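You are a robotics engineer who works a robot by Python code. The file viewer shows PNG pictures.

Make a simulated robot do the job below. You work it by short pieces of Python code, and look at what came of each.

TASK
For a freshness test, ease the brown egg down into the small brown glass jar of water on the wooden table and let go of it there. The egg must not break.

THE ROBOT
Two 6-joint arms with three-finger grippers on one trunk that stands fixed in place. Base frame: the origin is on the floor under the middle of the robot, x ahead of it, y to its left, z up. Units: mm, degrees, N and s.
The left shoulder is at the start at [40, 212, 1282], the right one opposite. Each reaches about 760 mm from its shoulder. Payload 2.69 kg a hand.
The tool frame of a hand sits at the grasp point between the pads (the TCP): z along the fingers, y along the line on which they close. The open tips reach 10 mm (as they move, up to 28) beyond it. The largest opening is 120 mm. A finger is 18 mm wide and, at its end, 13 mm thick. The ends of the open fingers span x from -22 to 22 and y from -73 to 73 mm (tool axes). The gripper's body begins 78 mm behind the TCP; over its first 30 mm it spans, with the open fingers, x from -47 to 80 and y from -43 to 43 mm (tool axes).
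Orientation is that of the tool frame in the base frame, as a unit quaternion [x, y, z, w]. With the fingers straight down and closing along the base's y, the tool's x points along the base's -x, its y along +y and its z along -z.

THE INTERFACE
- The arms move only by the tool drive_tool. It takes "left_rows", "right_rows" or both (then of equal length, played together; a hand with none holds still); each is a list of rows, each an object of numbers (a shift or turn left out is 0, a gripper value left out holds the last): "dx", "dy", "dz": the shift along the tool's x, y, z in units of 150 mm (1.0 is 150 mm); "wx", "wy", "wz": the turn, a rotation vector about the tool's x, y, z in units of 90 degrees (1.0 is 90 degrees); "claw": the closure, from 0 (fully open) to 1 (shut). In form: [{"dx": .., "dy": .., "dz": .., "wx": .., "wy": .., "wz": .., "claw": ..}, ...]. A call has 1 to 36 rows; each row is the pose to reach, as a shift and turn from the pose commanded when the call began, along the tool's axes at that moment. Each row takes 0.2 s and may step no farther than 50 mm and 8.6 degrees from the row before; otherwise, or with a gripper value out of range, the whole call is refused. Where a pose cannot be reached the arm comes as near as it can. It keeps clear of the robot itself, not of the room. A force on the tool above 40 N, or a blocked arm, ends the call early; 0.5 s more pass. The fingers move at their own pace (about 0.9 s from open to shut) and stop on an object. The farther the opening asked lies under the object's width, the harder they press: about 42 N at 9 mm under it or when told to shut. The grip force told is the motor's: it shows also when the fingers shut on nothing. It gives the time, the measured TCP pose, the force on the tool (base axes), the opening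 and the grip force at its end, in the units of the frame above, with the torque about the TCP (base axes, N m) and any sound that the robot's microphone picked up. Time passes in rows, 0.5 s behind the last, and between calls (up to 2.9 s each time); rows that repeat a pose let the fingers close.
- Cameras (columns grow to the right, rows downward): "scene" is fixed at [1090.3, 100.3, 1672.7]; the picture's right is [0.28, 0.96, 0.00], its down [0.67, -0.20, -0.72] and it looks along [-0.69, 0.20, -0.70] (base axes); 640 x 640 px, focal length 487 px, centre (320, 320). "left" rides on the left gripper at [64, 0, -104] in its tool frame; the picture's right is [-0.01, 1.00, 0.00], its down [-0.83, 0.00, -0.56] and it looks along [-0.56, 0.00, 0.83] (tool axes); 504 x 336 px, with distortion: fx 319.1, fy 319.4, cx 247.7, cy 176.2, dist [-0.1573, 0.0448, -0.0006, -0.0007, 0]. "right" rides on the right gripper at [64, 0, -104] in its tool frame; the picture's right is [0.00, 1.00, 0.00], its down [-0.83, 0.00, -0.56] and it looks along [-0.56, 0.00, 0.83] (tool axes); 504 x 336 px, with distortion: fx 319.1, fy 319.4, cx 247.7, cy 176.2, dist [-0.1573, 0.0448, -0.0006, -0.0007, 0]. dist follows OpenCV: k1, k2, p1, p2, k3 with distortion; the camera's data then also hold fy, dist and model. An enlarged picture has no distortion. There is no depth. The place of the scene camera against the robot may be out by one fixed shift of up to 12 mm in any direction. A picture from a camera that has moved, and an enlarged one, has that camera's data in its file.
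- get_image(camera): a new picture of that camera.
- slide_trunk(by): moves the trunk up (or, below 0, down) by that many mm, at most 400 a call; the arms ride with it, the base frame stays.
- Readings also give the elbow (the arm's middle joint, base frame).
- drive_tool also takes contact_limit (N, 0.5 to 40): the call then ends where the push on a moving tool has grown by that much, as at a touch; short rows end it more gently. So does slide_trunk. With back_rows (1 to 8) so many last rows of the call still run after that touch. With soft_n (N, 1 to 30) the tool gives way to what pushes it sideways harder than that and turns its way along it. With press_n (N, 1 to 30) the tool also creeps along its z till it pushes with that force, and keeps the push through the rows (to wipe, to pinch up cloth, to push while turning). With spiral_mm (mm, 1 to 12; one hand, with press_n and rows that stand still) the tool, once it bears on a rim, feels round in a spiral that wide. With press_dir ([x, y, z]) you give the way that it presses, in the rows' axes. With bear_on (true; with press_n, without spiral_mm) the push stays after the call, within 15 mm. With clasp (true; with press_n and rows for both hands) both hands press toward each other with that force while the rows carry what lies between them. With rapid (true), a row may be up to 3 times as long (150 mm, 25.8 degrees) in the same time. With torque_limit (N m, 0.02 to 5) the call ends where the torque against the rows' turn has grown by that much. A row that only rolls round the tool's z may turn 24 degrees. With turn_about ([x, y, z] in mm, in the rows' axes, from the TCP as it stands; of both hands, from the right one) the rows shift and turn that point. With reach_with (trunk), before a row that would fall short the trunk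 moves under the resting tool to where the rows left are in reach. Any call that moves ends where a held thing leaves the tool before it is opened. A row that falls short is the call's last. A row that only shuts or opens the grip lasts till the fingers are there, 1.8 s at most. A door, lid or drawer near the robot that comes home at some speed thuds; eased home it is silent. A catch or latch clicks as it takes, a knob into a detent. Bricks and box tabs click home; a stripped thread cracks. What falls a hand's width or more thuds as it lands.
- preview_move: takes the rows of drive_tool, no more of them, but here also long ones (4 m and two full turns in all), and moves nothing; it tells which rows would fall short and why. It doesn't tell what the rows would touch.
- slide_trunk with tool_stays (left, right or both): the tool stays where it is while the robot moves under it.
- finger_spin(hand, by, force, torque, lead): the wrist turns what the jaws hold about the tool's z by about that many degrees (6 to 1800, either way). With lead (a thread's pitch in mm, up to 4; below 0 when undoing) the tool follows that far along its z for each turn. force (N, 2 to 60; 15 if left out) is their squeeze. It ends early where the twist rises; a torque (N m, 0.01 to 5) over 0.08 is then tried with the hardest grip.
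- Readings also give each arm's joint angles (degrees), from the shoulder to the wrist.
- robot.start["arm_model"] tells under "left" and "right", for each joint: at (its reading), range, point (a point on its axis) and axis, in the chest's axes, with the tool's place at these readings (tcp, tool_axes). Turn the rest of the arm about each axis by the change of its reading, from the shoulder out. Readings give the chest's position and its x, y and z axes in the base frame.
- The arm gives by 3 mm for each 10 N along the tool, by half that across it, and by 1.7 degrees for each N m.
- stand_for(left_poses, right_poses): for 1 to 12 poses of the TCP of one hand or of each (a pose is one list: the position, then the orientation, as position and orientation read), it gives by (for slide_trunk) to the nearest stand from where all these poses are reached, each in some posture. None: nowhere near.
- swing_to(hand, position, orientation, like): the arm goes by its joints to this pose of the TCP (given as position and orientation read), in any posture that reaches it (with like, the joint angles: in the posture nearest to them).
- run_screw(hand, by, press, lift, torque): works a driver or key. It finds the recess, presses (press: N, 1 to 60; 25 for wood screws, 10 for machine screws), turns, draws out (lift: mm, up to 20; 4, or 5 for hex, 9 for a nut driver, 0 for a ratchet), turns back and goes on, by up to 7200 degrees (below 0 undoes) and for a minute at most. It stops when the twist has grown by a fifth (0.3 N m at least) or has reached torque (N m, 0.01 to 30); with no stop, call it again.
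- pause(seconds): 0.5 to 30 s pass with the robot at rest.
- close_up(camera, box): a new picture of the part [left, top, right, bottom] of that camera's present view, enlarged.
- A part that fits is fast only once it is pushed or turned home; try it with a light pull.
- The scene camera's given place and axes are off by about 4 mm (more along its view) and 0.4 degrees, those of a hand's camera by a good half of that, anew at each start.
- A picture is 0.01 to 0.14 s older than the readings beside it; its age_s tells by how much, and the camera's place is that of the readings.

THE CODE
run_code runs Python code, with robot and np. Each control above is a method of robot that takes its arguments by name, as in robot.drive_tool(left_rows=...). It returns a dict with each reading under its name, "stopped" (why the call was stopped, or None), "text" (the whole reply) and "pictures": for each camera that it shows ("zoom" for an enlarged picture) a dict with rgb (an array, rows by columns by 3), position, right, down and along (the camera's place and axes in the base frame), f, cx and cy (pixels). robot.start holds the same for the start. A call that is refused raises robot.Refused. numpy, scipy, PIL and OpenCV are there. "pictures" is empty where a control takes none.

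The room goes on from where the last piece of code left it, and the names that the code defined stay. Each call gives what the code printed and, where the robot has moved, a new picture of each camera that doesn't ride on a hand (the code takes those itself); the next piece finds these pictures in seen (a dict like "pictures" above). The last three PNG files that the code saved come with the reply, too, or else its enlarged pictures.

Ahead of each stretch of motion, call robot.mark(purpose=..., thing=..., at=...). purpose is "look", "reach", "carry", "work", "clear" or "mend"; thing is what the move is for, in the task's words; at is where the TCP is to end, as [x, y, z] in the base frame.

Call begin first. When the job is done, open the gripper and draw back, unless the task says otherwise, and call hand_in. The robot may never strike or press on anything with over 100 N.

Request:
begin()

```text
The code runs in /workdir/runs/start0.
time: 0.0
left_position: [301.6, 336.8, 1097.1]
left_orientation: [0.0, 1.0, -0.001, 0.0]
left_force: [-0.5, -0.4, -0.2]
left_ft_torque: [0.01, -0.01, 0.03]
left_opening: 120.0
left_finger_force: 0.1
left_joint angles: [-19.1, 133.8, 0.0, 126.8, 115.7, -49.1, 34.8]
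left_elbow: [130.1, 426.5, 1463.2]
right_position: [453.6, -212.1, 911.7]
right_orientation: [0.0, 1.0, 0.0, 0.001]
right_force: [-0.2, -0.2, -0.2]
right_ft_torque: [0.02, 0.04, 0.01]
right_opening: 119.9
right_finger_force: 0.0
right_joint angles: [33.8, 0.0, 0.0, 81.4, 0.0, -115.2, 0.0]
right_elbow: [224.1, -211.8, 1054.7]
trunk travel left (down, up): [-409.0, 89.0]
chest position: [-0.2, 0.8, 1281.8]
chest axes: [[1.0, 0.0, -0.0002], [0.0, 1.0, -0.0001], [0.0002, 0.0001, 1.0]]
at 0 s; pictures: scene
```

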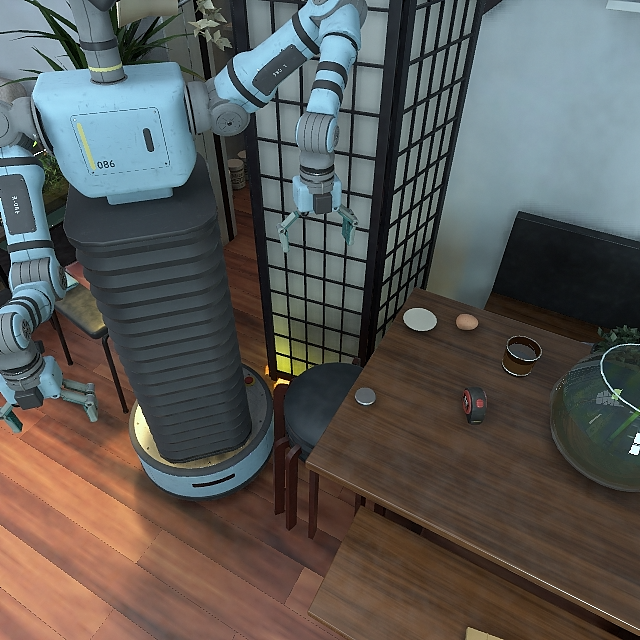

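```python
import json
print(robot.start.keys())
p=robot.start['pictures']['scene']
print({k:v for k,v in p.items() if k!='rgb'})
print(json.dumps(robot.start['arm_model'],default=str))
z1=robot.close_up(camera='scene',box=[430,280,570,420])
z2=robot.close_up(camera='scene',box=[340,250,640,550])
l=robot.get_image(camera='left')
from PIL import Image
Image.fromarray(z1['pictures']['zoom']['rgb']).save('z1.png')
Image.fromarray(z2['pictures']['zoom']['rgb']).save('z2.png')
Image.fromarray(l['pictures']['left']['rgb']).save('l.png')
print(z1['text'],l['text'])
print({k:v for k,v in z1['pictures']['zoom'].items() if k!='rgb'})
print({k:v for k,v in l['pictures']['left'].items() if k!='rgb'})
```

```text
dict_keys(['stopped', 'text', 'time', 'left_position', 'left_orientation', 'left_force', 'left_ft_torque', 'left_opening', 'left_finger_force', 'left_joint angles', 'left_elbow', 'right_position', 'right_orientation', 'right_force', 'right_ft_torque', 'right_opening', 'right_finger_force', 'right_joint angles', 'right_elbow', 'trunk travel left (down, up)', 'chest position', 'chest axes', 'pictures', 'arm_model'])
{'position': array([1090.3,  100.3, 1672.7]), 'right': array([0.2838, 0.9589, 0.    ]), 'down': array([ 0.6677, -0.1976, -0.7178]), 'along': array([-0.6883,  0.2037, -0.6963]), 'f': 487.1, 'cx': 320.0, 'cy': 320.0, 'age_s': 0.036}
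{"left": {"at": [-19.05, 133.82, 0.0, 126.8, 115.72, -49.15, 34.79], "range": [[-66.0, 170.0], [-23.0, 147.0], [0.0, 0.0], [2.0, 144.0], [-164.0, 164.0], [-115.0, 115.0], [-172.0, 172.0]], "point": [[39.8, 147.2, 0.1], [39.8, 211.9, 0.1], [59.6, 275.3, 57.7], [132.2, 423.4, 183.0], [200.4, 406.4, 142.1], [301.4, 336.2, 36.0], [301.4, 336.1, -19.0]], "axis": [[0.0, -1.0, -0.0001], [0.9453, 0.0, -0.3262], [0.0, 0.0, 0.0], [-0.2354, 0.6925, -0.682], [-0.6216, 0.4322, 0.6534], [-0.571, -0.821, -0.0002], [-0.001, 0.0004, 1.0]], "slides": [false, false, false, false, false, false, false], "tcp": [301.6, 336.1, -184.4], "tool_axes": [[-1.0, 0.0004, -0.001], [0.0004, 1.0, -0.0004], [0.001, -0.0004, -1.0]]}, "right": {"at": [33.81, 0.0, 0.0, 81.39, 0.0, -115.17, 0.0], "range": [[-66.0, 170.0], [-23.0, 147.0], [0.0, 0.0], [2.0, 144.0], [-164.0, 164.0], [-115.0, 115.0], [-172.0, 172.0]], "point": [[39.8, -147.5, 0.1], [39.8, -212.2, 0.1], [88.7, -212.2, -73.0], [226.0, -212.2, -228.0], [306.9, -212.2, -220.6], [453.9, -212.2, -151.4], [453.9, -212.2, -206.4]], "axis": [[0.0, -1.0, -0.0001], [-0.8308, 0.0001, -0.5566], [0.0, 0.0, 0.0], [0.0, -1.0, -0.0001], [0.9048, -0.0001, 0.4259], [0.0, -1.0, -0.0001], [0.0007, 0.0001, -1.0]], "slides": [false, false, false, false, false, false, false], "tcp": [454.0, -212.2, -371.8], "tool_axes": [[-1.0, 0.0001, -0.0007], [0.0001, 1.0, 0.0001], [0.0007, 0.0001, -1.0]]}}
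4.57 times; it has an f, cx and cy of its own taken
{'position': array([1090.3,  100.3, 1672.7]), 'right': array([0.2838, 0.9589, 0.    ]), 'down': array([ 0.6677, -0.1976, -0.7178]), 'along': array([-0.6883,  0.2037, -0.6963]), 'f': 2226.9, 'cx': -502.9, 'cy': 182.9, 'age_s': 0.036}
{'position': array([ 239.2,  336.2, 1200.4]), 'right': array([5.6e-03, 1.0e+00, 7.0e-04]), 'down': array([ 0.8307, -0.0051,  0.5567]), 'along': array([ 0.5567, -0.0026, -0.8307]), 'f': 319.1, 'cx': 247.7, 'cy': 176.2, 'fy': 319.4, 'dist': array([-0.1573,  0.0448, -0.0006, -0.0007,  0.    ]), 'model': 'radial', 'age_s': 0.033}
at 0 s; pictures: z1.png, z2.png, l.png
```

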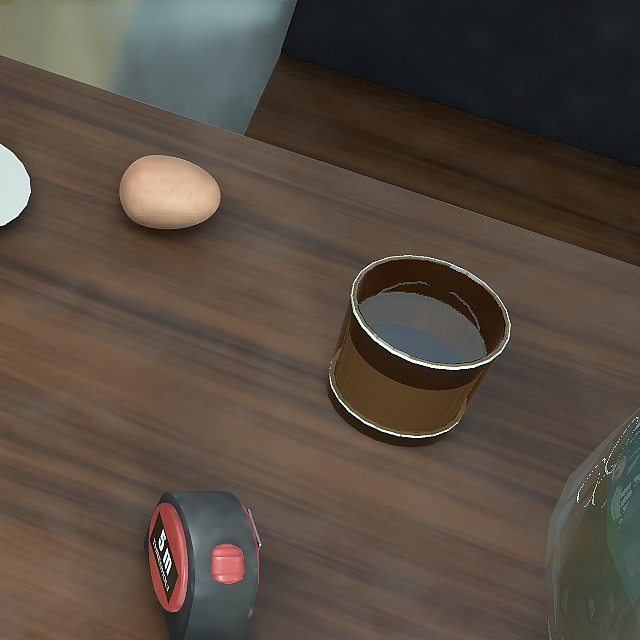

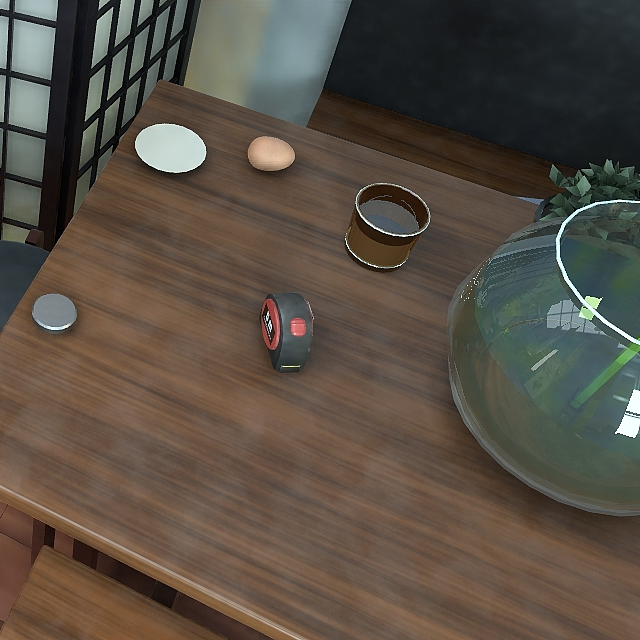

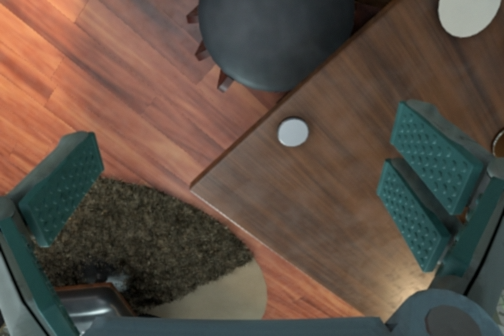

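```python
import cv2
from scipy.spatial.transform import Rotation as Rot
def ray(p,u,v):
    if 'dist' in p and p['dist'] is not None:
        K=np.array([[p['f'],0,p['cx']],[0,p.get('fy',p['f']),p['cy']],[0,0,1]])
        x,y=cv2.undistortPointsIter(np.array([[[u,v]]],float),K,np.array(p['dist'],float),None,None,(3,100,1e-9))[0,0]
    else:
        x=(u-p['cx'])/p['f'];y=(v-p['cy'])/p.get('fy',p['f'])
    d=np.array(p['along'])+x*np.array(p['right'])+y*np.array(p['down'])
    return np.array(p['position'],float),d/np.linalg.norm(d)
def proj(p,P):
    P=np.atleast_2d(P)-p['position']
    c=np.stack([P@p['right'],P@p['down'],P@p['along']],1)
    K=np.array([[p['f'],0,p['cx']],[0,p.get('fy',p['f']),p['cy']],[0,0,1]])
    return cv2.projectPoints(c,np.zeros(3),np.zeros(3),K,np.array(p.get('dist',np.zeros(5)),float))[0][:,0]
def tri(*rs):
    A=np.zeros((3,3));b=np.zeros(3)
    for o,d in rs:
        M=np.eye(3)-np.outer(d,d);A+=M;b+=M@o
    P=np.linalg.solve(A,b)
    return P,[float(np.linalg.norm(np.cross(P-o,d))) for o,d in rs]
def onz(p,u,v,z):
    o,d=ray(p,u,v);return o+d*(z-o[2])/d[2]
np.set_printoptions(precision=3,suppress=True)
S=robot.start['pictures']['scene'];Z1=z1['pictures']['zoom'];Z2=z2['pictures']['zoom'];L=l['pictures']['left']
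print('disc',tri(ray(Z2,54,311),ray(L,293.5,131.5)))
print('corner',tri(ray(S,306,463),ray(L,190,187)))
z3=robot.close_up(camera='scene',box=[490,325,555,390]);Z3=z3['pictures']['zoom']
z4=robot.close_up(camera='scene',box=[440,295,495,350]);Z4=z4['pictures']['zoom']
z5=robot.close_up(camera='left',box=[336,60,504,300]);Z5=z5['pictures']['zoom']
for n,z in (('z3',Z3),('z4',Z4),('z5',Z5)):
    Image.fromarray(z['rgb']).save(n+'.png');print(z['rgb'].shape,z['f'],z['cx'],z['cy'])
```

```text
disc (array([455.109, 402.625, 753.002]), [3.7573159517749577, 3.757315951774968])
corner (array([573.57 , 226.371, 734.089]), [3.9905648610162476, 3.99056486101616])
(640, 640, 3) 4796.5 -1673.8 -49.2
(640, 640, 3) 5668.6 -1396.4 290.9
(332, 504, 3) 391.2 126.4 160.0
at 0 s; pictures: z3.png, z4.png, z5.png
```

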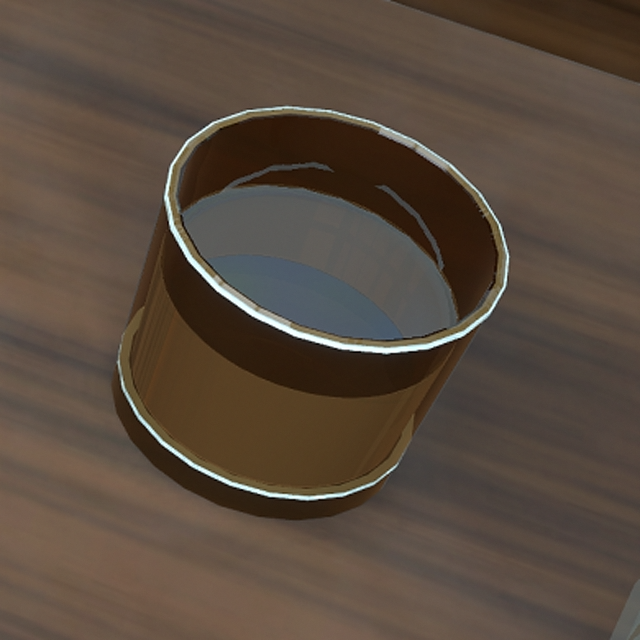

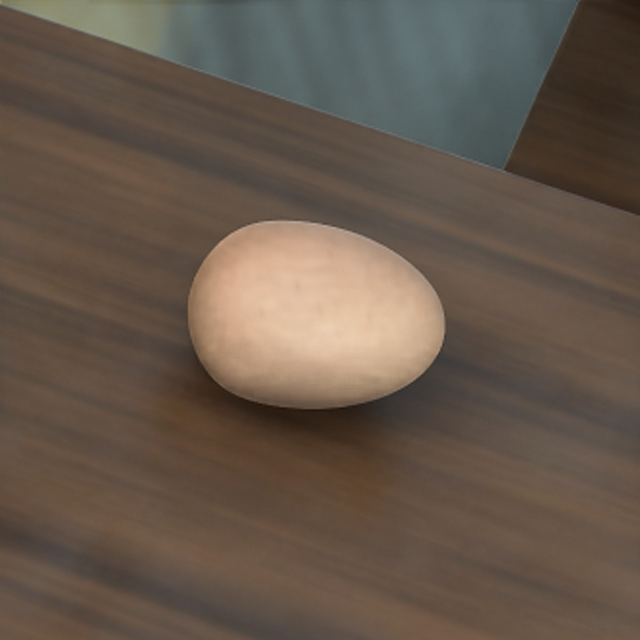

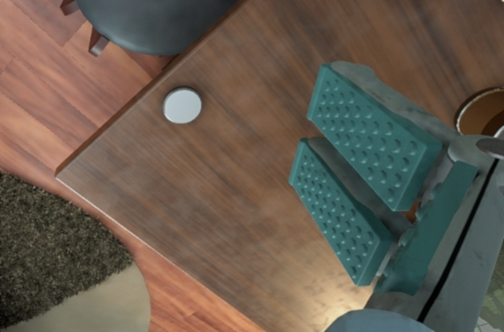

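```python
from scipy.optimize import least_squares
rim=[(164,203),(169,168),(188,140),(212,122),(250,110),(290,106),(340,113),(380,126),(420,144),(455,169),(486,200),(503,232),(509,265),(502,295),(484,321),(462,336),(430,348),(388,353),(340,348),(295,335),(250,316),(210,287),(182,255),(168,228)]
base=[(113,385),(116,412),(132,443),(160,472),(200,497),(245,514),(290,519),(330,516),(360,505),(380,486)]
def fitc(P):
    r=least_squares(lambda q:np.linalg.norm(P[:,:2]-q[:2],axis=1)-q[2],[*P[:,:2].mean(0),40]);return r.x,np.abs(r.fun).max()
for zt in (735,740,745):
    def res(q):
        x,y,r,h=q
        a=[np.linalg.norm(onz(Z3,*p,zt+h)[:2]-[x,y])-r for p in rim]
        b=[np.linalg.norm(onz(Z3,*p,zt)[:2]-[x,y])-r for p in base]
        return a+b
    r=least_squares(res,[400,800,45,70]);print(zt,r.x,np.abs(r.fun).max())
    print(' base',fitc(np.array([onz(Z3,*p,zt) for p in base])))
    print(' egg',onz(Z4,316,315,zt+22),onz(Z4,188,310,zt+22),onz(Z4,446,326,zt+22))
    print(' saucer',onz(Z2,171,147,zt+10),'tape',onz(Z2,290,330,zt+40))
    print(' table', onz(Z2,160,80,zt),onz(S,306,463,zt),onz(Z2,540,205,zt))
print(tri(ray(Z2,171,147),ray(L,470,5)))
```

```text
735 [460.626 804.221  40.88   63.226] 3.968523592324047
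 base (array([465.807, 798.248,  34.736]), np.float64(0.3071525215173381))
 egg [305.041 745.196 757.   ] [295.159 717.632 757.   ] [316.8  772.15 757.  ]
 saucer [247.121 636.219 745.   ] tape [564.066 621.061 775.   ]
 table [110.609 684.401 735.   ] [572.94  222.424 735.   ] [ 460.661 1032.908  735.   ]
740 [463.984 800.468  40.662  62.889] 3.9473629263276777
 base (array([469.137, 794.527,  34.55 ]), np.float64(0.30551472417258196))
 egg [309.329 741.675 762.   ] [299.501 714.262 762.   ] [321.023 768.481 762.   ]
 saucer [251.666 633.33  750.   ] tape [566.997 618.16  780.   ]
 table [115.833 681.287 740.   ] [575.698 221.773 740.   ] [ 464.018 1027.935  740.   ]
745 [467.341 796.714  40.444  62.552] 3.926202179041063
 base (array([472.467, 790.805,  34.365]), np.float64(0.3038769267161854))
 egg [313.616 738.153 767.   ] [303.842 710.891 767.   ] [325.247 764.813 767.   ]
 saucer [256.21  630.442 755.   ] tape [569.928 615.26  785.   ]
 table [121.057 678.172 745.   ] [578.457 221.122 745.   ] [ 467.375 1022.962  745.   ]
(array([262.047, 628.406, 762.814]), [2.1577939796973005, 2.1577939796971783])
at 0 s; pictures: none, as the robot has not moved
```

```python
ring=[(121,360),(123,390),(138,420),(165,449),(205,475),(250,492),(300,498),(345,493),(378,478),(398,458)]
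water=[(162,272),(180,310),(205,338),(240,364),(290,386),(340,396),(385,396),(420,383)]
waterb=[(182,213),(205,197),(240,186),(280,185),(320,191),(360,206),(400,231),(435,265),(455,300)]
for z in (740,750,760,780,790,800,810,815,820,825):
    print(z,[ (n,fitc(np.array([onz(Z3,*p,z) for p in pts]))[0].round(1)) for n,pts in (('rim',rim),('ring',ring),('water',water+waterb))])
```

```text
740 [('rim', array([418.8, 851.2,  43.8])), ('ring', array([463.4, 800.8,  35.2])), ('water', array([435.9, 832.4,  36.8]))]
750 [('rim', array([426. , 843.1,  43.4])), ('ring', array([470.1, 793.3,  34.8])), ('water', array([442.9, 824.6,  36.4]))]
760 [('rim', array([433.2, 835.1,  42.9])), ('ring', array([476.9, 785.8,  34.4])), ('water', array([449.9, 816.7,  36. ]))]
780 [('rim', array([447.6, 819. ,  42. ])), ('ring', array([490.3, 770.7,  33.7])), ('water', array([464. , 801. ,  35.2]))]
790 [('rim', array([454.8, 810.9,  41.5])), ('ring', array([497. , 763.2,  33.3])), ('water', array([471. , 793.2,  34.9]))]
800 [('rim', array([462. , 802.9,  41. ])), ('ring', array([503.7, 755.7,  32.9])), ('water', array([478. , 785.3,  34.5]))]
810 [('rim', array([469.2, 794.8,  40.6])), ('ring', array([510.5, 748.2,  32.5])), ('water', array([485. , 777.5,  34.1]))]
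815 [('rim', array([472.8, 790.8,  40.3])), ('ring', array([513.8, 744.5,  32.3])), ('water', array([488.5, 773.6,  33.9]))]
820 [('rim', array([476.4, 786.8,  40.1])), ('ring', array([517.2, 740.7,  32.2])), ('water', array([492. , 769.6,  33.7]))]
825 [('rim', array([480. , 782.7,  39.8])), ('ring', array([520.6, 736.9,  32. ])), ('water', array([495.5, 765.7,  33.5]))]
at 0 s; pictures: none, as the robot has not moved
```

```python
F1=robot.close_up(camera='scene',box=[268,170,368,270])['pictures']['zoom']
F2=robot.close_up(camera='scene',box=[0,340,110,450])['pictures']['zoom']
Image.fromarray(F1['rgb']).resize((1280,1280),Image.LANCZOS).save('f1.png')
Image.fromarray(F2['rgb']).resize((1280,1280),Image.LANCZOS).save('f2.png')
Image.fromarray(L['rgb']).resize((1512,1008),Image.LANCZOS).save('l3.png')
```

```text
at 0 s; pictures: f1.png, f2.png, l3.png
```

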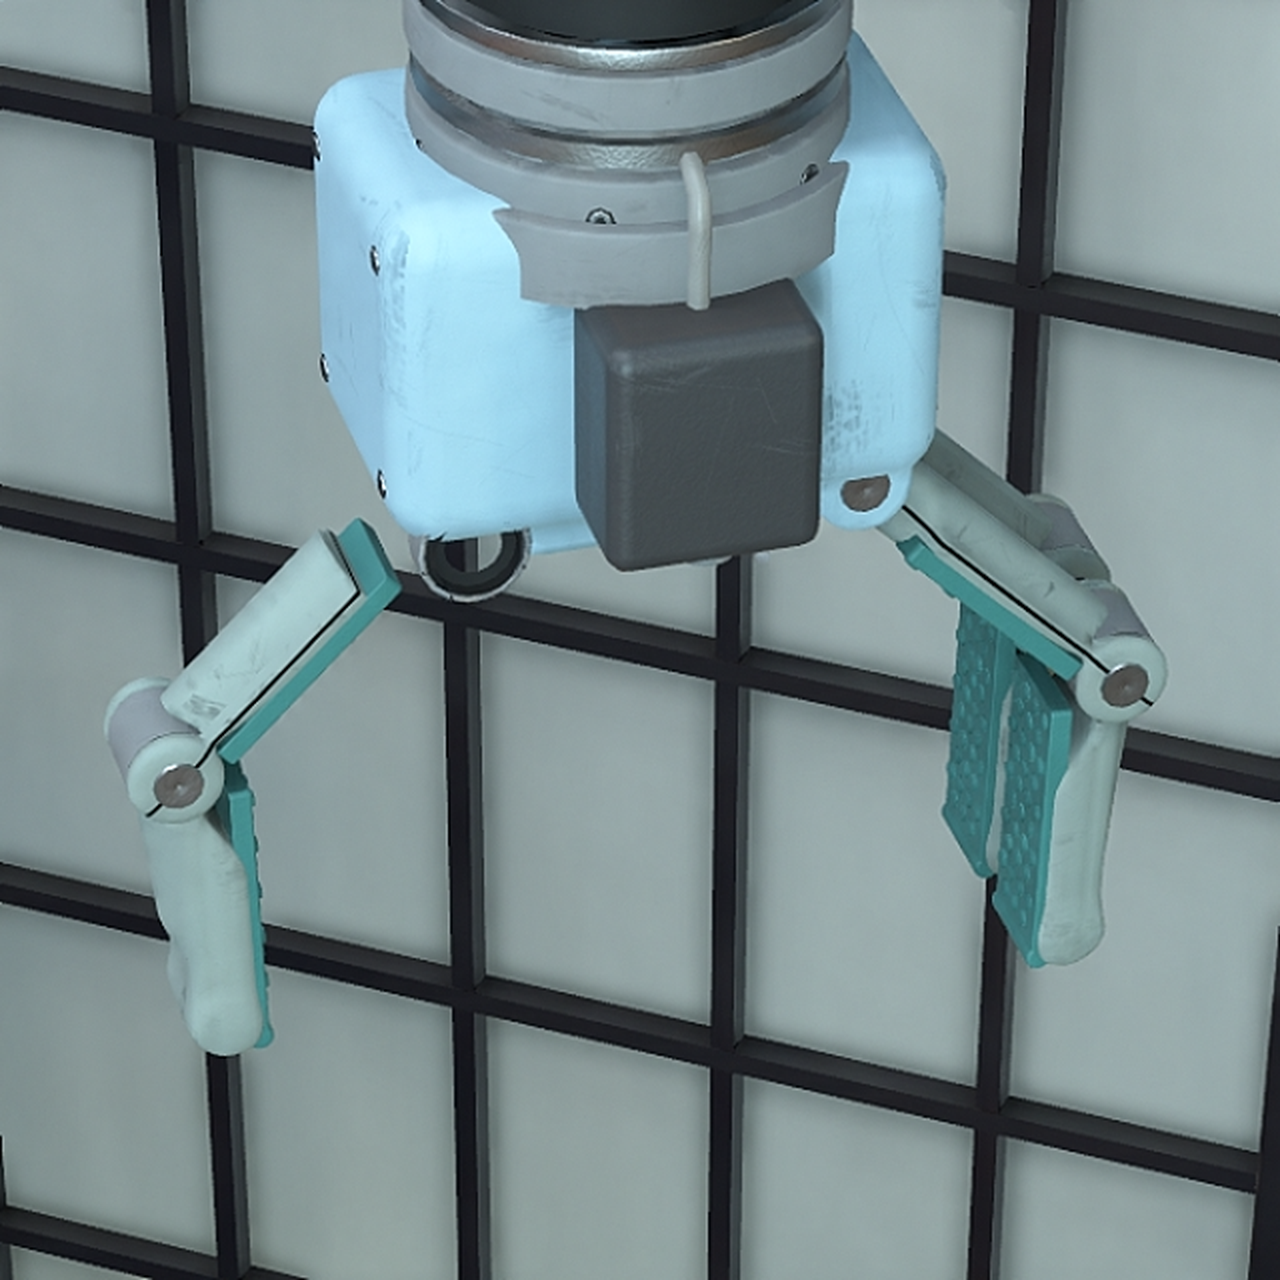

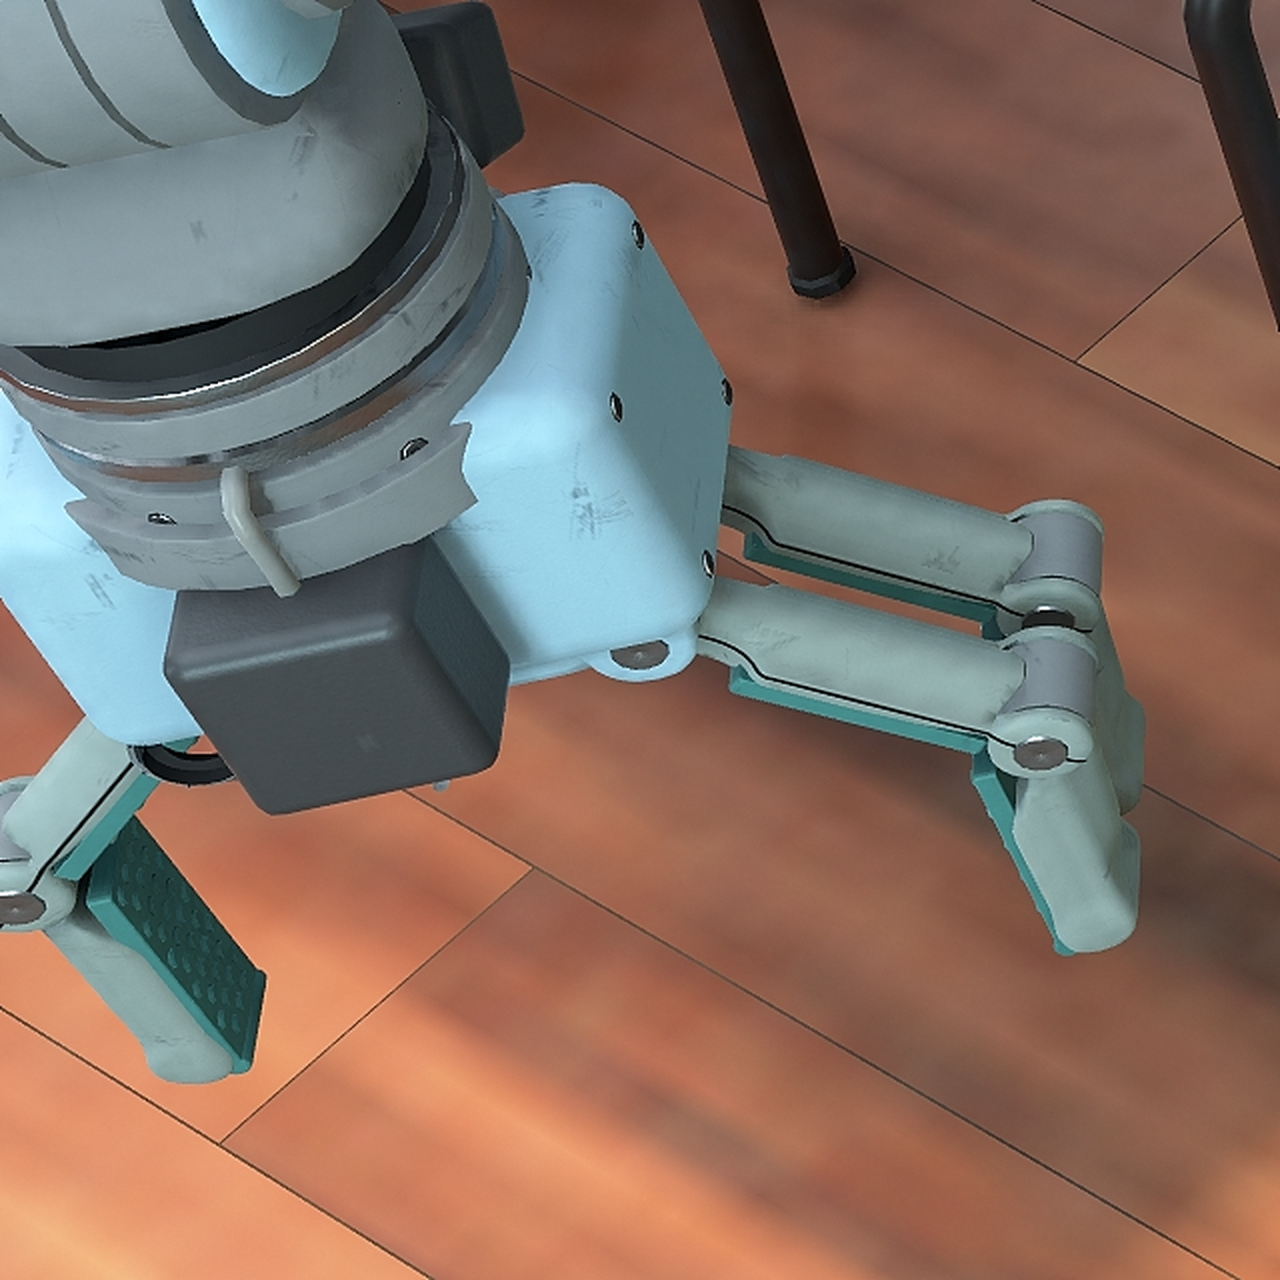

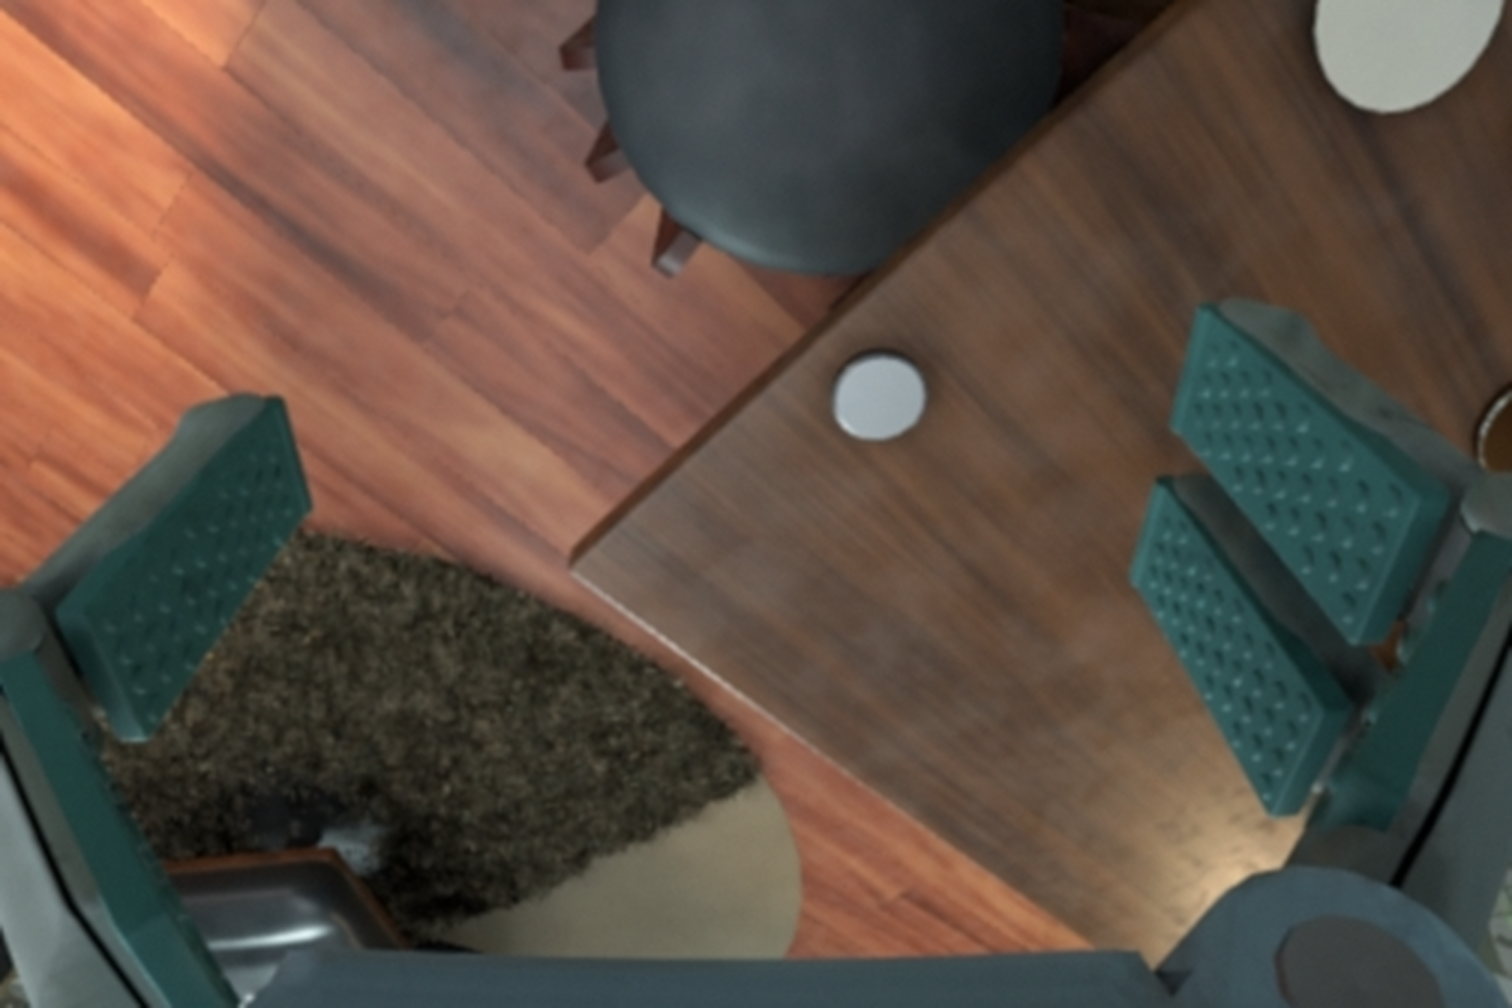

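```python
st=robot.start
def pose(r,h='left'):
    return np.array(r[h+'_position'],float),Rot.from_quat(r[h+'_orientation'])
P0,R0=pose(st)
def tool_plane(p,u,v,P,R,axis,val):
    o,d=ray(p,u,v);o=R.inv().apply(o-P);d=R.inv().apply(d)
    return o+d*(val-o[axis])/d[axis]
def s3(u,v):return ((u+.5)/3-.5,(v+.5)/3-.5)
for n,uv,y in [('A tip near',(1203,305),60),('A tip far',(1170,428),60),('A root near',(1422,490),60),('A root far',(1352,642),60),('B tip near',(1158,480),60),('B tip far',(1130,580),60),('B root near',(1322,712),60),('B root far',(1270,812),60),('T tip near',(282,398),-60),('T tip far',(313,508),-60),('T root near',(85,620),-60),('T root far',(150,738),-60)]:
    print(n,tool_plane(L,*s3(*uv),P0,R0,1,y))
def s2(u,v):return ((u+.5)/2-.5,(v+.5)/2-.5)
for n,uv,x in [('knuckle B',(1124,685),-22),('knuckle B out',(1167,680),-22),('base B',(866,492),-24),('B tip pad',(1030,965),-22),('B tip out',(1104,935),-17),('B pad root',(1055,712),-22),('knuckle T',(180,787),-9),('T out',(128,785),-9),('T tip pad',(272,1043),-9),('T tip out',(185,1020),-5),('T pad root',(248,790),-9)]:
    print(n,tool_plane(F1,*s2(*uv),P0,R0,0,x))
Image.fromarray(Z3['rgb'][80:560,80:560]).resize((1440,1440),Image.LANCZOS).save('j.png')
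```

```text
A tip near [19.383 60.    13.498]
A tip far [ 0.532 60.    14.352]
A root near [ 20.924  60.    -35.76 ]
A root far [  2.804  60.    -35.311]
B tip near [-7.887 60.    13.969]
B tip far [-26.52   60.     14.393]
B root near [ -6.591  60.    -35.617]
B root far [-23.237  60.    -35.094]
T tip near [ 11.061 -60.      4.188]
T tip far [ -5.615 -60.      4.131]
T root near [ 11.695 -60.    -41.582]
T root far [ -3.901 -60.    -40.913]
knuckle B [-22.     63.732 -44.558]
knuckle B out [-22.     70.77  -44.179]
base B [-24.     20.359 -86.906]
B tip pad [-22.     50.697   5.034]
B tip out [-17.     64.924   5.466]
B pad root [-22.     52.655 -41.722]
knuckle T [ -9.    -82.051 -45.062]
T out [ -9.    -89.946 -46.902]
T tip pad [ -9.    -69.968   4.573]
T tip out [ -5.    -82.745   0.36 ]
T pad root [ -9.    -71.655 -42.571]
at 0 s; pictures: j.png
```

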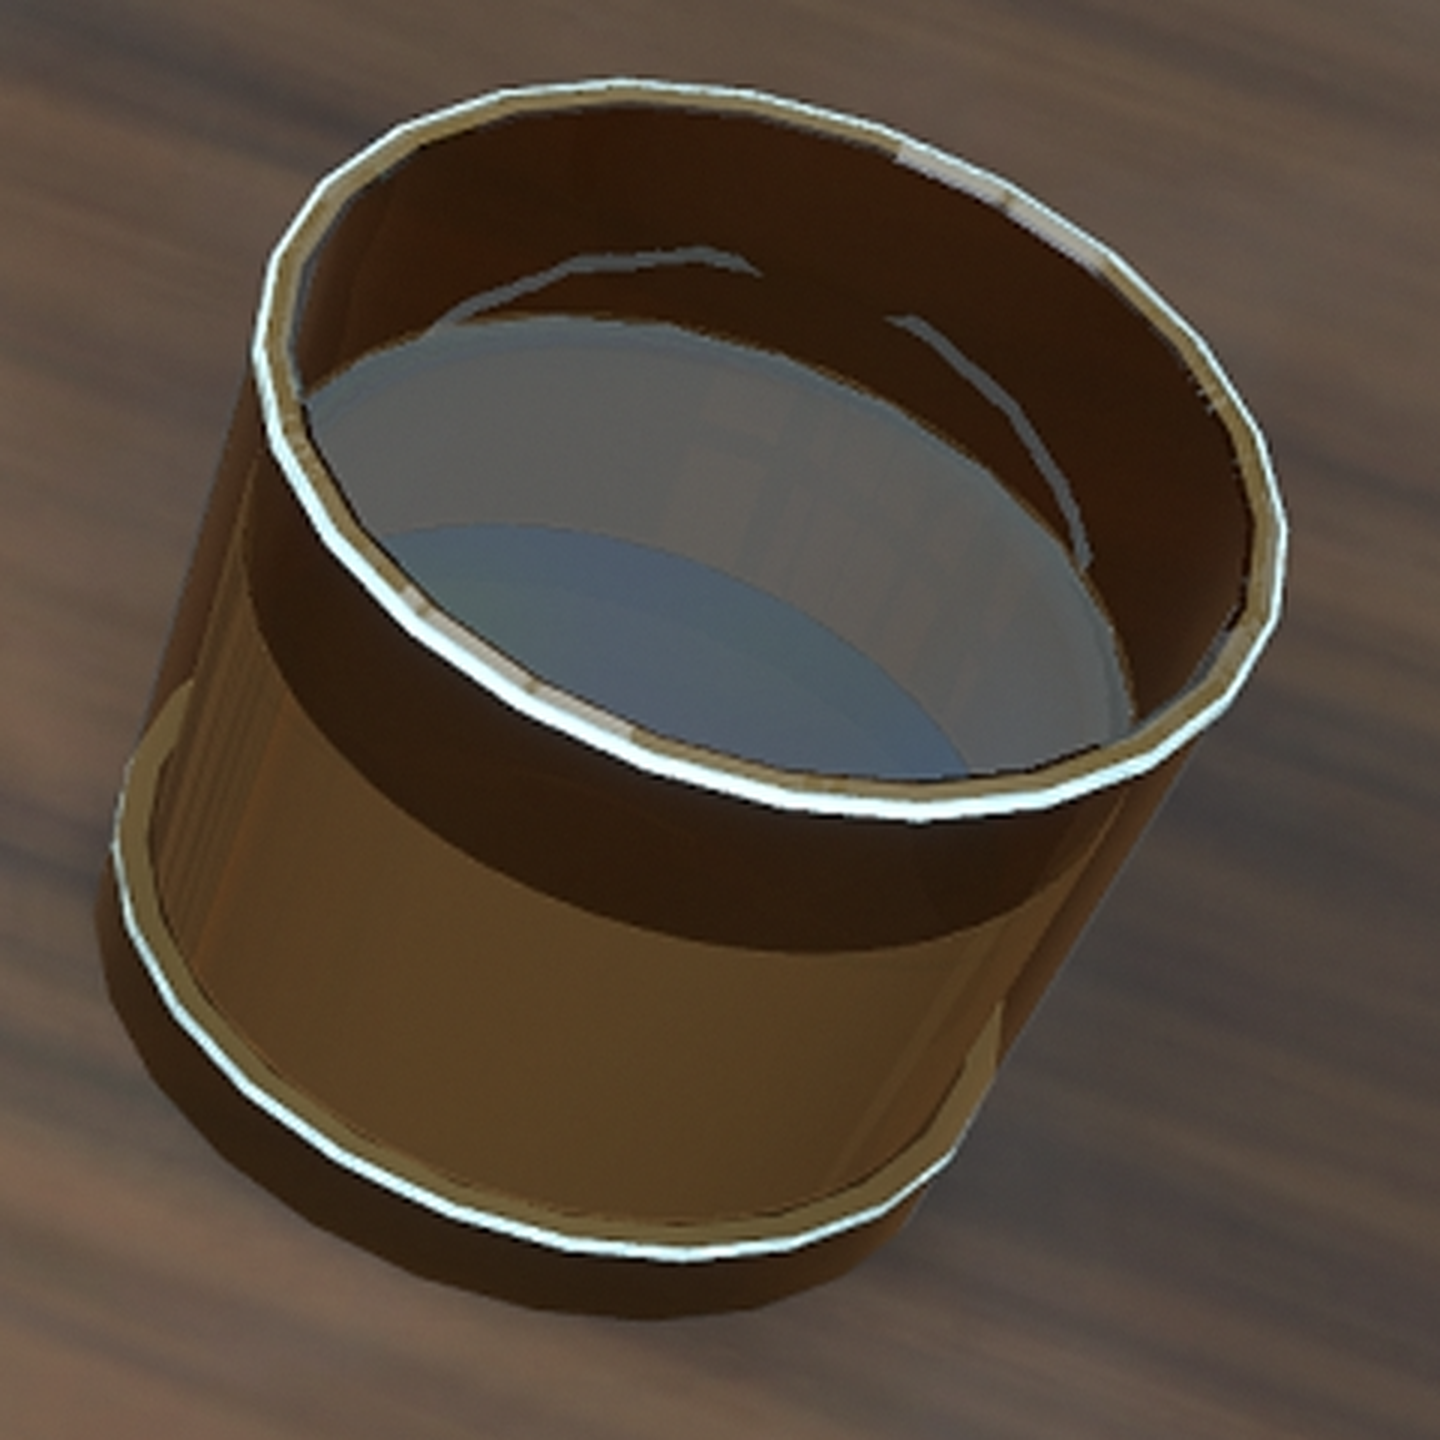

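```python
AM=st['arm_model']['left']
IDX=[0,1,3,4,5,6]
q_at=np.array(AM['at']);rng=np.array(AM['range']);pts=np.array(AM['point']);axs=np.array(AM['axis'])
def fk(q,cz=1281.8,full=False):
    R=np.eye(3);t=np.zeros(3);js=[]
    for i in range(7):
        js.append(R@pts[i]+t)
        if i==2: continue
        a=axs[i]/np.linalg.norm(axs[i])
        Ri=Rot.from_rotvec(a*np.radians(q[i]-q_at[i])).as_matrix()
        t=R@(pts[i]-Ri@pts[i])+t;R=R@Ri
    c=np.array([-0.2,0.8,cz])
    P=R@np.array(AM['tcp'])+t+c
    M=R@np.array(AM['tool_axes']).T
    return (P,M,np.array(js)+c) if full else (P,M)
for e in (2,5,10,15,20,30,40,60):
    q=q_at.copy();q[3]=e;P,M,J=fk(q,full=True);print(e,np.linalg.norm(J[5]-J[1]),np.linalg.norm(P-J[5]))
def ori(az,tilt,roll):
    # tool z leans outward toward azimuth az by tilt; roll 0: tool x toward the robot/below
    return Rot.from_euler('z',az,degrees=True)*Rot.from_euler('y',180-tilt,degrees=True)*Rot.from_euler('z',roll,degrees=True)
jar=np.array([469,803,810.]);az=np.degrees(np.arctan2(803-212,469-40));print(az)
for tilt in (0,30,45,55,60,65,75):
    out=[]
    for roll in (0,90,180,-90):
        R=ori(az,tilt,roll);P=jar-R.apply([0,0,20])
        r=robot.stand_for(left_poses=[[*map(float,P),*map(float,R.as_quat())]])
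        out.append(r.get('by'))
    print(tilt,out)
print(r)
```

```text
2 532.9697096601805 220.40011343009778
5 533.9983979690985 220.40011343009775
10 534.9076998946009 220.40011343009786
15 534.8091536459232 220.40011343009783
20 533.702952557152 220.4001134300979
30 528.478242271781 220.40011343009786
40 519.2745919259197 220.40011343009795
60 489.2510626295117 220.40011343009778
54.02454062622273
0 [None, None, None, None]
30 [None, None, None, None]
45 [None, None, None, None]
55 [None, None, None, None]
60 [None, None, None, None]
65 [None, None, None, None]
75 [-400.0, -400.0, -400.0, -400.0]
{'stopped': None, 'text': 'by: -400.0', 'by': -400.0, 'pictures': {}}
at 0 s; pictures: scene
```

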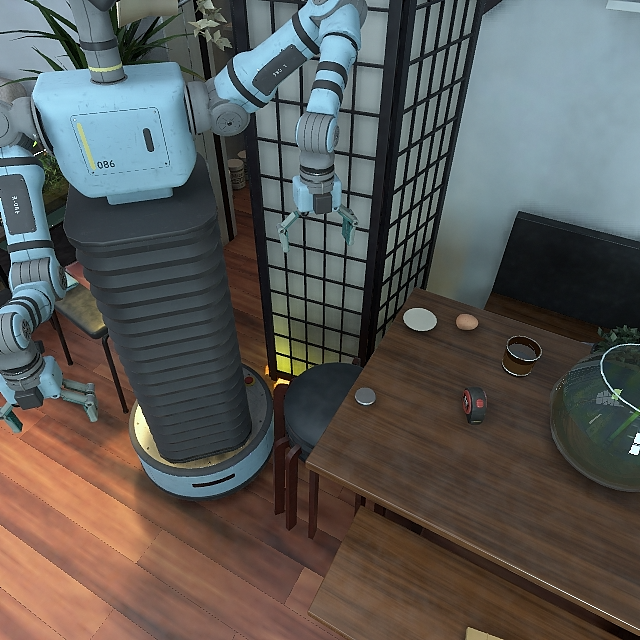

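```python
Rr=robot.get_image(camera='right')['pictures']['right']
Image.fromarray(Rr['rgb']).save('r.png')
W=robot.close_up(camera='scene',box=[220,120,520,420])['pictures']['zoom']
Image.fromarray(W['rgb']).resize((1280,1280),Image.LANCZOS).save('w.png')
print('screen foot',onz(S,272,378,0),'chair feet',onz(S,127,411,0),onz(S,71,365,0),'red corner',onz(S,66,266,740),onz(S,88,288,740))
def ik(P,R,cz,q0):
    M=R.as_matrix()
    def res(x):
        q=np.zeros(7);q[IDX]=x;p,m=fk(q,cz)
        return np.r_[p-P,300*Rot.from_matrix(m@M.T).as_rotvec()]
    x0=np.clip(np.array(q0,float)[IDX],rng[IDX,0]+.01,rng[IDX,1]-.01)
    r=least_squares(res,x0,bounds=(rng[IDX,0],rng[IDX,1]))
    q=np.zeros(7);q[IDX]=r.x;return q,float(np.linalg.norm(r.fun))
def row(P0,R0,P,R,claw=None):
    d=R0.inv().apply(np.array(P)-P0)/150;w=np.degrees((R0.inv()*R).as_rotvec())/90
    o=dict(zip(('dx','dy','dz','wx','wy','wz'),map(float,[*d,*w])))
    if claw is not None:o['claw']=float(claw)
    return o
# limit of reach, asked for the right arm (ordinary posture) straight ahead
Pr,Rrr=pose(st,'right')
for dist in (510,520,525,528,531,533,535,538,542):
    R=ori(0,50,0);P=np.array([39.6+dist,-212,1282])+R.apply([0,0,220.4])
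    print(dist,robot.preview_move(right_rows=[row(Pr,Rrr,P,R)])['text'][:300])
```

```text
screen foot [-272.136  283.622    0.   ] chair feet [-271.405 -329.062    0.   ] [-602.312 -568.097    0.   ] red corner [-286.402 -314.711  740.   ] [-155.9   -244.581  740.   ]
510 every row is in reach
520 every row is in reach
525 every row is in reach
528 every row is in reach
531 every row is in reach
533 every row is in reach
535 every row is in reach
538 right hand would fall short: row 1 (row 1: the arm is stretched; short by 7.0 mm and 1.0 degrees; no clear posture reaches the last pose from here; with reach_with the robot looks for a place from which the rows are in reach)
542 right hand would fall short: row 1 (row 1: the arm is stretched; short by 16.0 mm and 2.0 degrees; no clear posture reaches the last pose from here; with reach_with the robot looks for a place from which the rows are in reach)
at 0 s; pictures: scene, r.png, w.png
```

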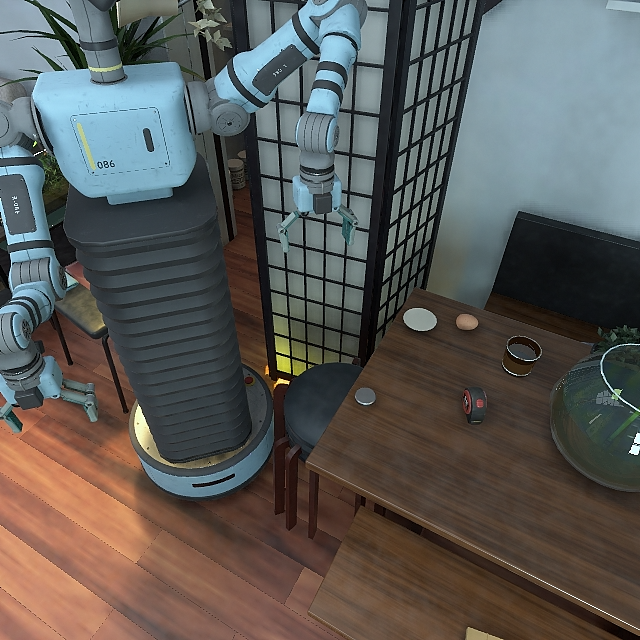

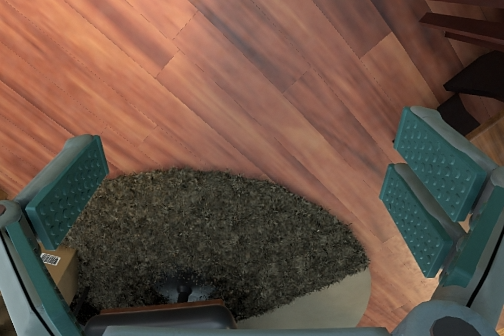

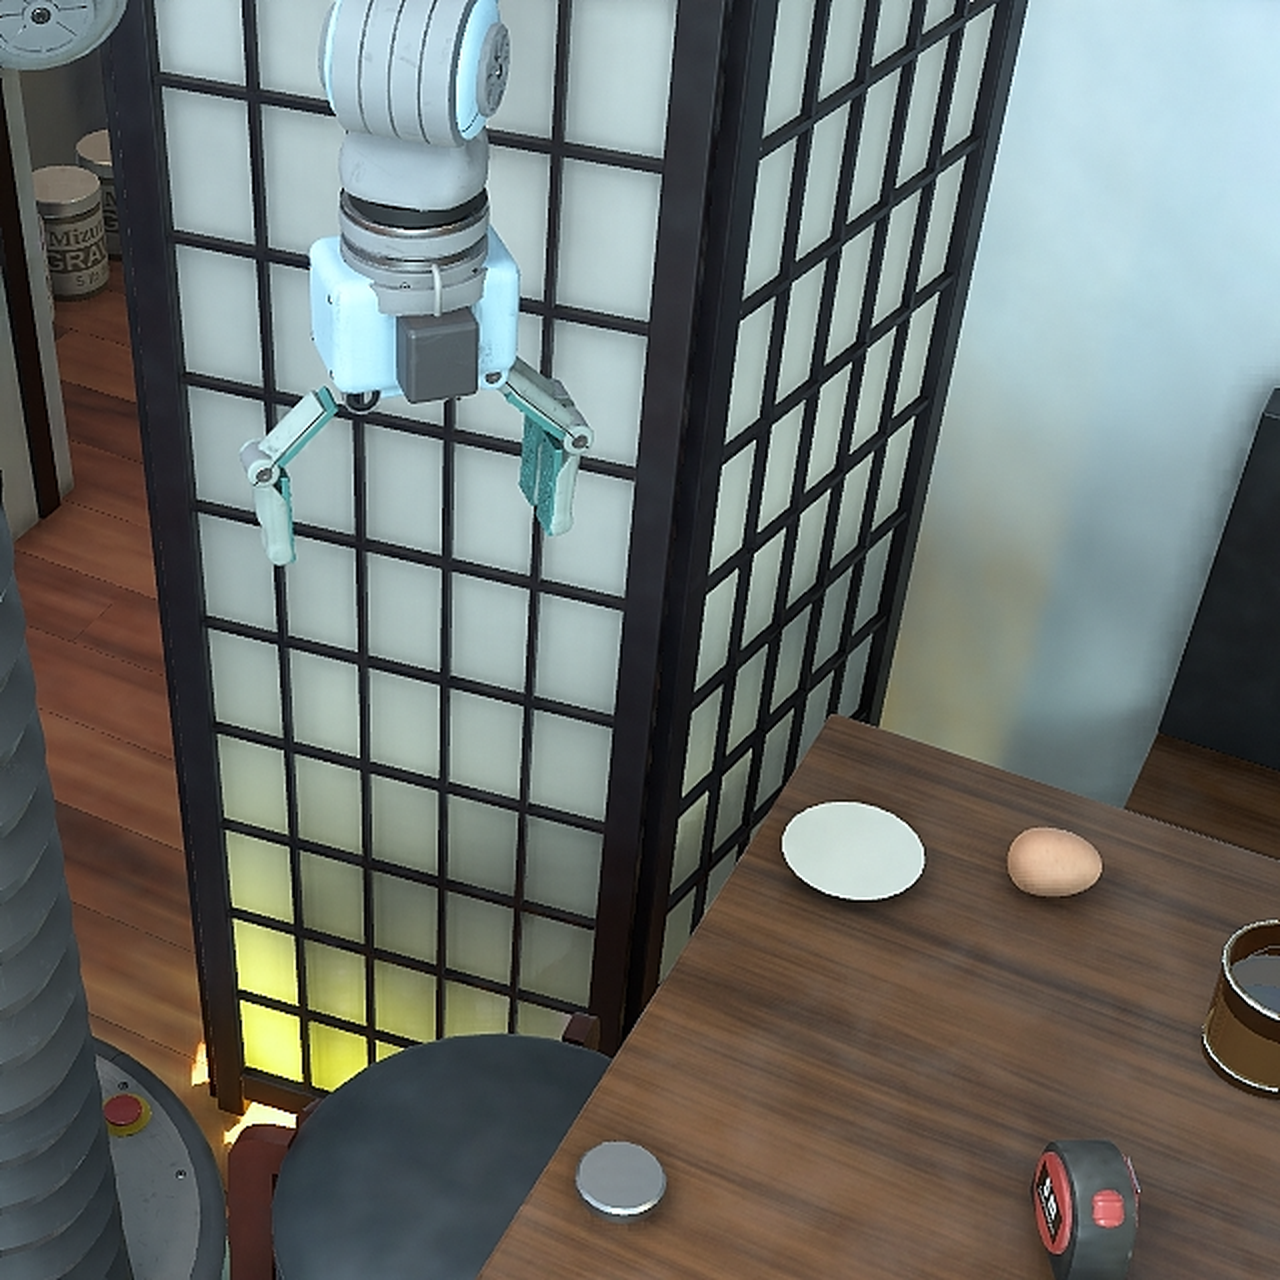

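```python
from scipy.optimize import minimize
a=onz(W,*s2(232,1112),0);print('screen left foot',a)
o,d=ray(W,*s2(150,232));t=np.dot(a[:2]-o[:2],d[:2])/np.dot(d[:2],d[:2]);zz=(o+d*t)[2];print('fold',onz(W,*s2(700,338),zz))
RI,RO,TP,FL,JH=37.9,40.6,0.094,-61.5,70.
def tipz(w):return 10+np.sqrt(60.7**2-(w/2+13-29.5)**2)-42.4
def boxes(w):
    t=tipz(w);h=w/2
    return [((-9,9),(-h-13,-h),(t-48,t)),((4,22),(h,h+13),(t-48,t)),((-22,-4),(h,h+13),(t-48,t)),
            ((-9,9),(-h-21,-h-5),(t-58,t-42)),((-22,22),(h+5,h+21),(t-58,t-42))]
def sdbox(p,b):
    b=np.array(b);c=b.mean(1);e=(b[:,1]-b[:,0])/2;q=np.abs(p-c)-e
    return np.linalg.norm(np.maximum(q,0),axis=-1)+np.minimum(q.max(-1),0)
th=np.radians(np.arange(0,360,2.));JP=[]
for z in np.arange(0,-62,-2.):
    for r in (RI,RO):JP.append(np.c_[(r+TP*z)*np.cos(th),(r+TP*z)*np.sin(th),np.full(len(th),z)])
JP=np.concatenate(JP)
def clear(P,R,w):
    p=R.inv().apply(JP-P);return np.array([sdbox(p,b).min() for b in boxes(w)])
RE=21.5
def eggrad(z):  # how far the egg's middle can be from the jar's axis
    if z<=RE*TP:return RI+TP*z-RE*np.hypot(1,TP)
    return RI-np.sqrt(max(RE**2-z**2,0))
def handpose(tilt,beta,roll,ez,cx,s,w):
    # jar frame (u outward, v left); egg rests between wall and single finger, touching its pad at x=cx, s behind the tip
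    R=ori(beta,tilt,roll);y=R.apply([0,1,0]);n=y[:2]/np.linalg.norm(y[:2])
    E=np.r_[n*eggrad(ez),ez]
    return E-R.apply([cx,-w/2+RE,tipz(w)-s]),R,E
def wristd(P,R,D):
    Wp=P-R.apply([0,0,220.4]);return np.hypot(Wp[0]+D,Wp[1])
for D in (731,710,689):
  for cx,s in ((0,8),(-5,4),(-9,0)):
    for amin in (5,12,20):
        best=None
        for b0 in (-10,10):
            def cons(x):
                P,R,E=handpose(*x,cx,s,76)
                return np.r_[clear(P,R,76)[[0,3]]-1.5,532-wristd(P,R,D),np.degrees(np.arcsin(R.apply([0,1,0])[2]))-amin]
            r=minimize(lambda x:x[3],[55,b0,195,-10],constraints={'type':'ineq','fun':cons},method='COBYLA',options={'rhobeg':4,'maxiter':300})
            if cons(r.x).min()>-.1 and (best is None or r.x[3]<best[3]):best=r.x
        print(D,(cx,s),amin,None if best is None else best.round(1))
```

```text
screen left foot [-255.684  290.156    0.   ]
fold [-12.376 611.499 973.206]
731 (0, 8) 5 [ 56.9  -8.6 174.   -5.8]
731 (0, 8) 12 [ 58.   -8.9 165.8  -1.1]
731 (0, 8) 20 [ 59.3  -9.4 156.5   4.6]
731 (-5, 4) 5 [ 56.6  -8.7 174.  -11.5]
731 (-5, 4) 12 [ 57.7  -7.9 165.8  -6.5]
731 (-5, 4) 20 [ 58.9  -8.5 156.5  -1.3]
731 (-9, 0) 5 [ 56.2  -9.1 174.  -16.2]
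731 (-9, 0) 12 [ 57.3  -7.5 165.7 -10.8]
731 (-9, 0) 20 [ 58.4  -7.1 156.3  -5.3]
710 (0, 8) 5 [ 48.6  -9.8 173.3 -10.9]
710 (0, 8) 12 [ 49.9 -11.5 164.2  -5.7]
710 (0, 8) 20 [ 51.3  -9.4 154.   -0. ]
710 (-5, 4) 5 [ 48.8  -9.8 173.3 -17.1]
710 (-5, 4) 12 [ 49.9  -9.4 164.2 -11.6]
710 (-5, 4) 20 [ 51.3  -8.4 154.   -6.1]
710 (-9, 0) 5 [ 48.7  -8.1 173.3 -21.9]
710 (-9, 0) 12 [ 49.8  -8.7 164.2 -15.9]
710 (-9, 0) 20 [ 51.   -8.9 153.9 -10. ]
689 (0, 8) 5 [ 41.5 -10.4 172.4 -14.5]
689 (0, 8) 12 [ 43.  -13.8 162.2  -9.2]
689 (0, 8) 20 [ 44.5 -11.4 150.8  -3.5]
689 (-5, 4) 5 [ 41.9 -10.5 172.5 -20.6]
689 (-5, 4) 12 [ 43.2  -9.8 162.3 -15.4]
689 (-5, 4) 20 [ 44.7  -9.1 150.9  -9.9]
689 (-9, 0) 5 [ 42.   -9.9 172.5 -26.2]
689 (-9, 0) 12 [ 43.3 -10.1 162.3 -20.9]
689 (-9, 0) 20 [ 44.6  -8.9 150.9 -14.3]
at 0 s; pictures: none, as the robot has not moved
```

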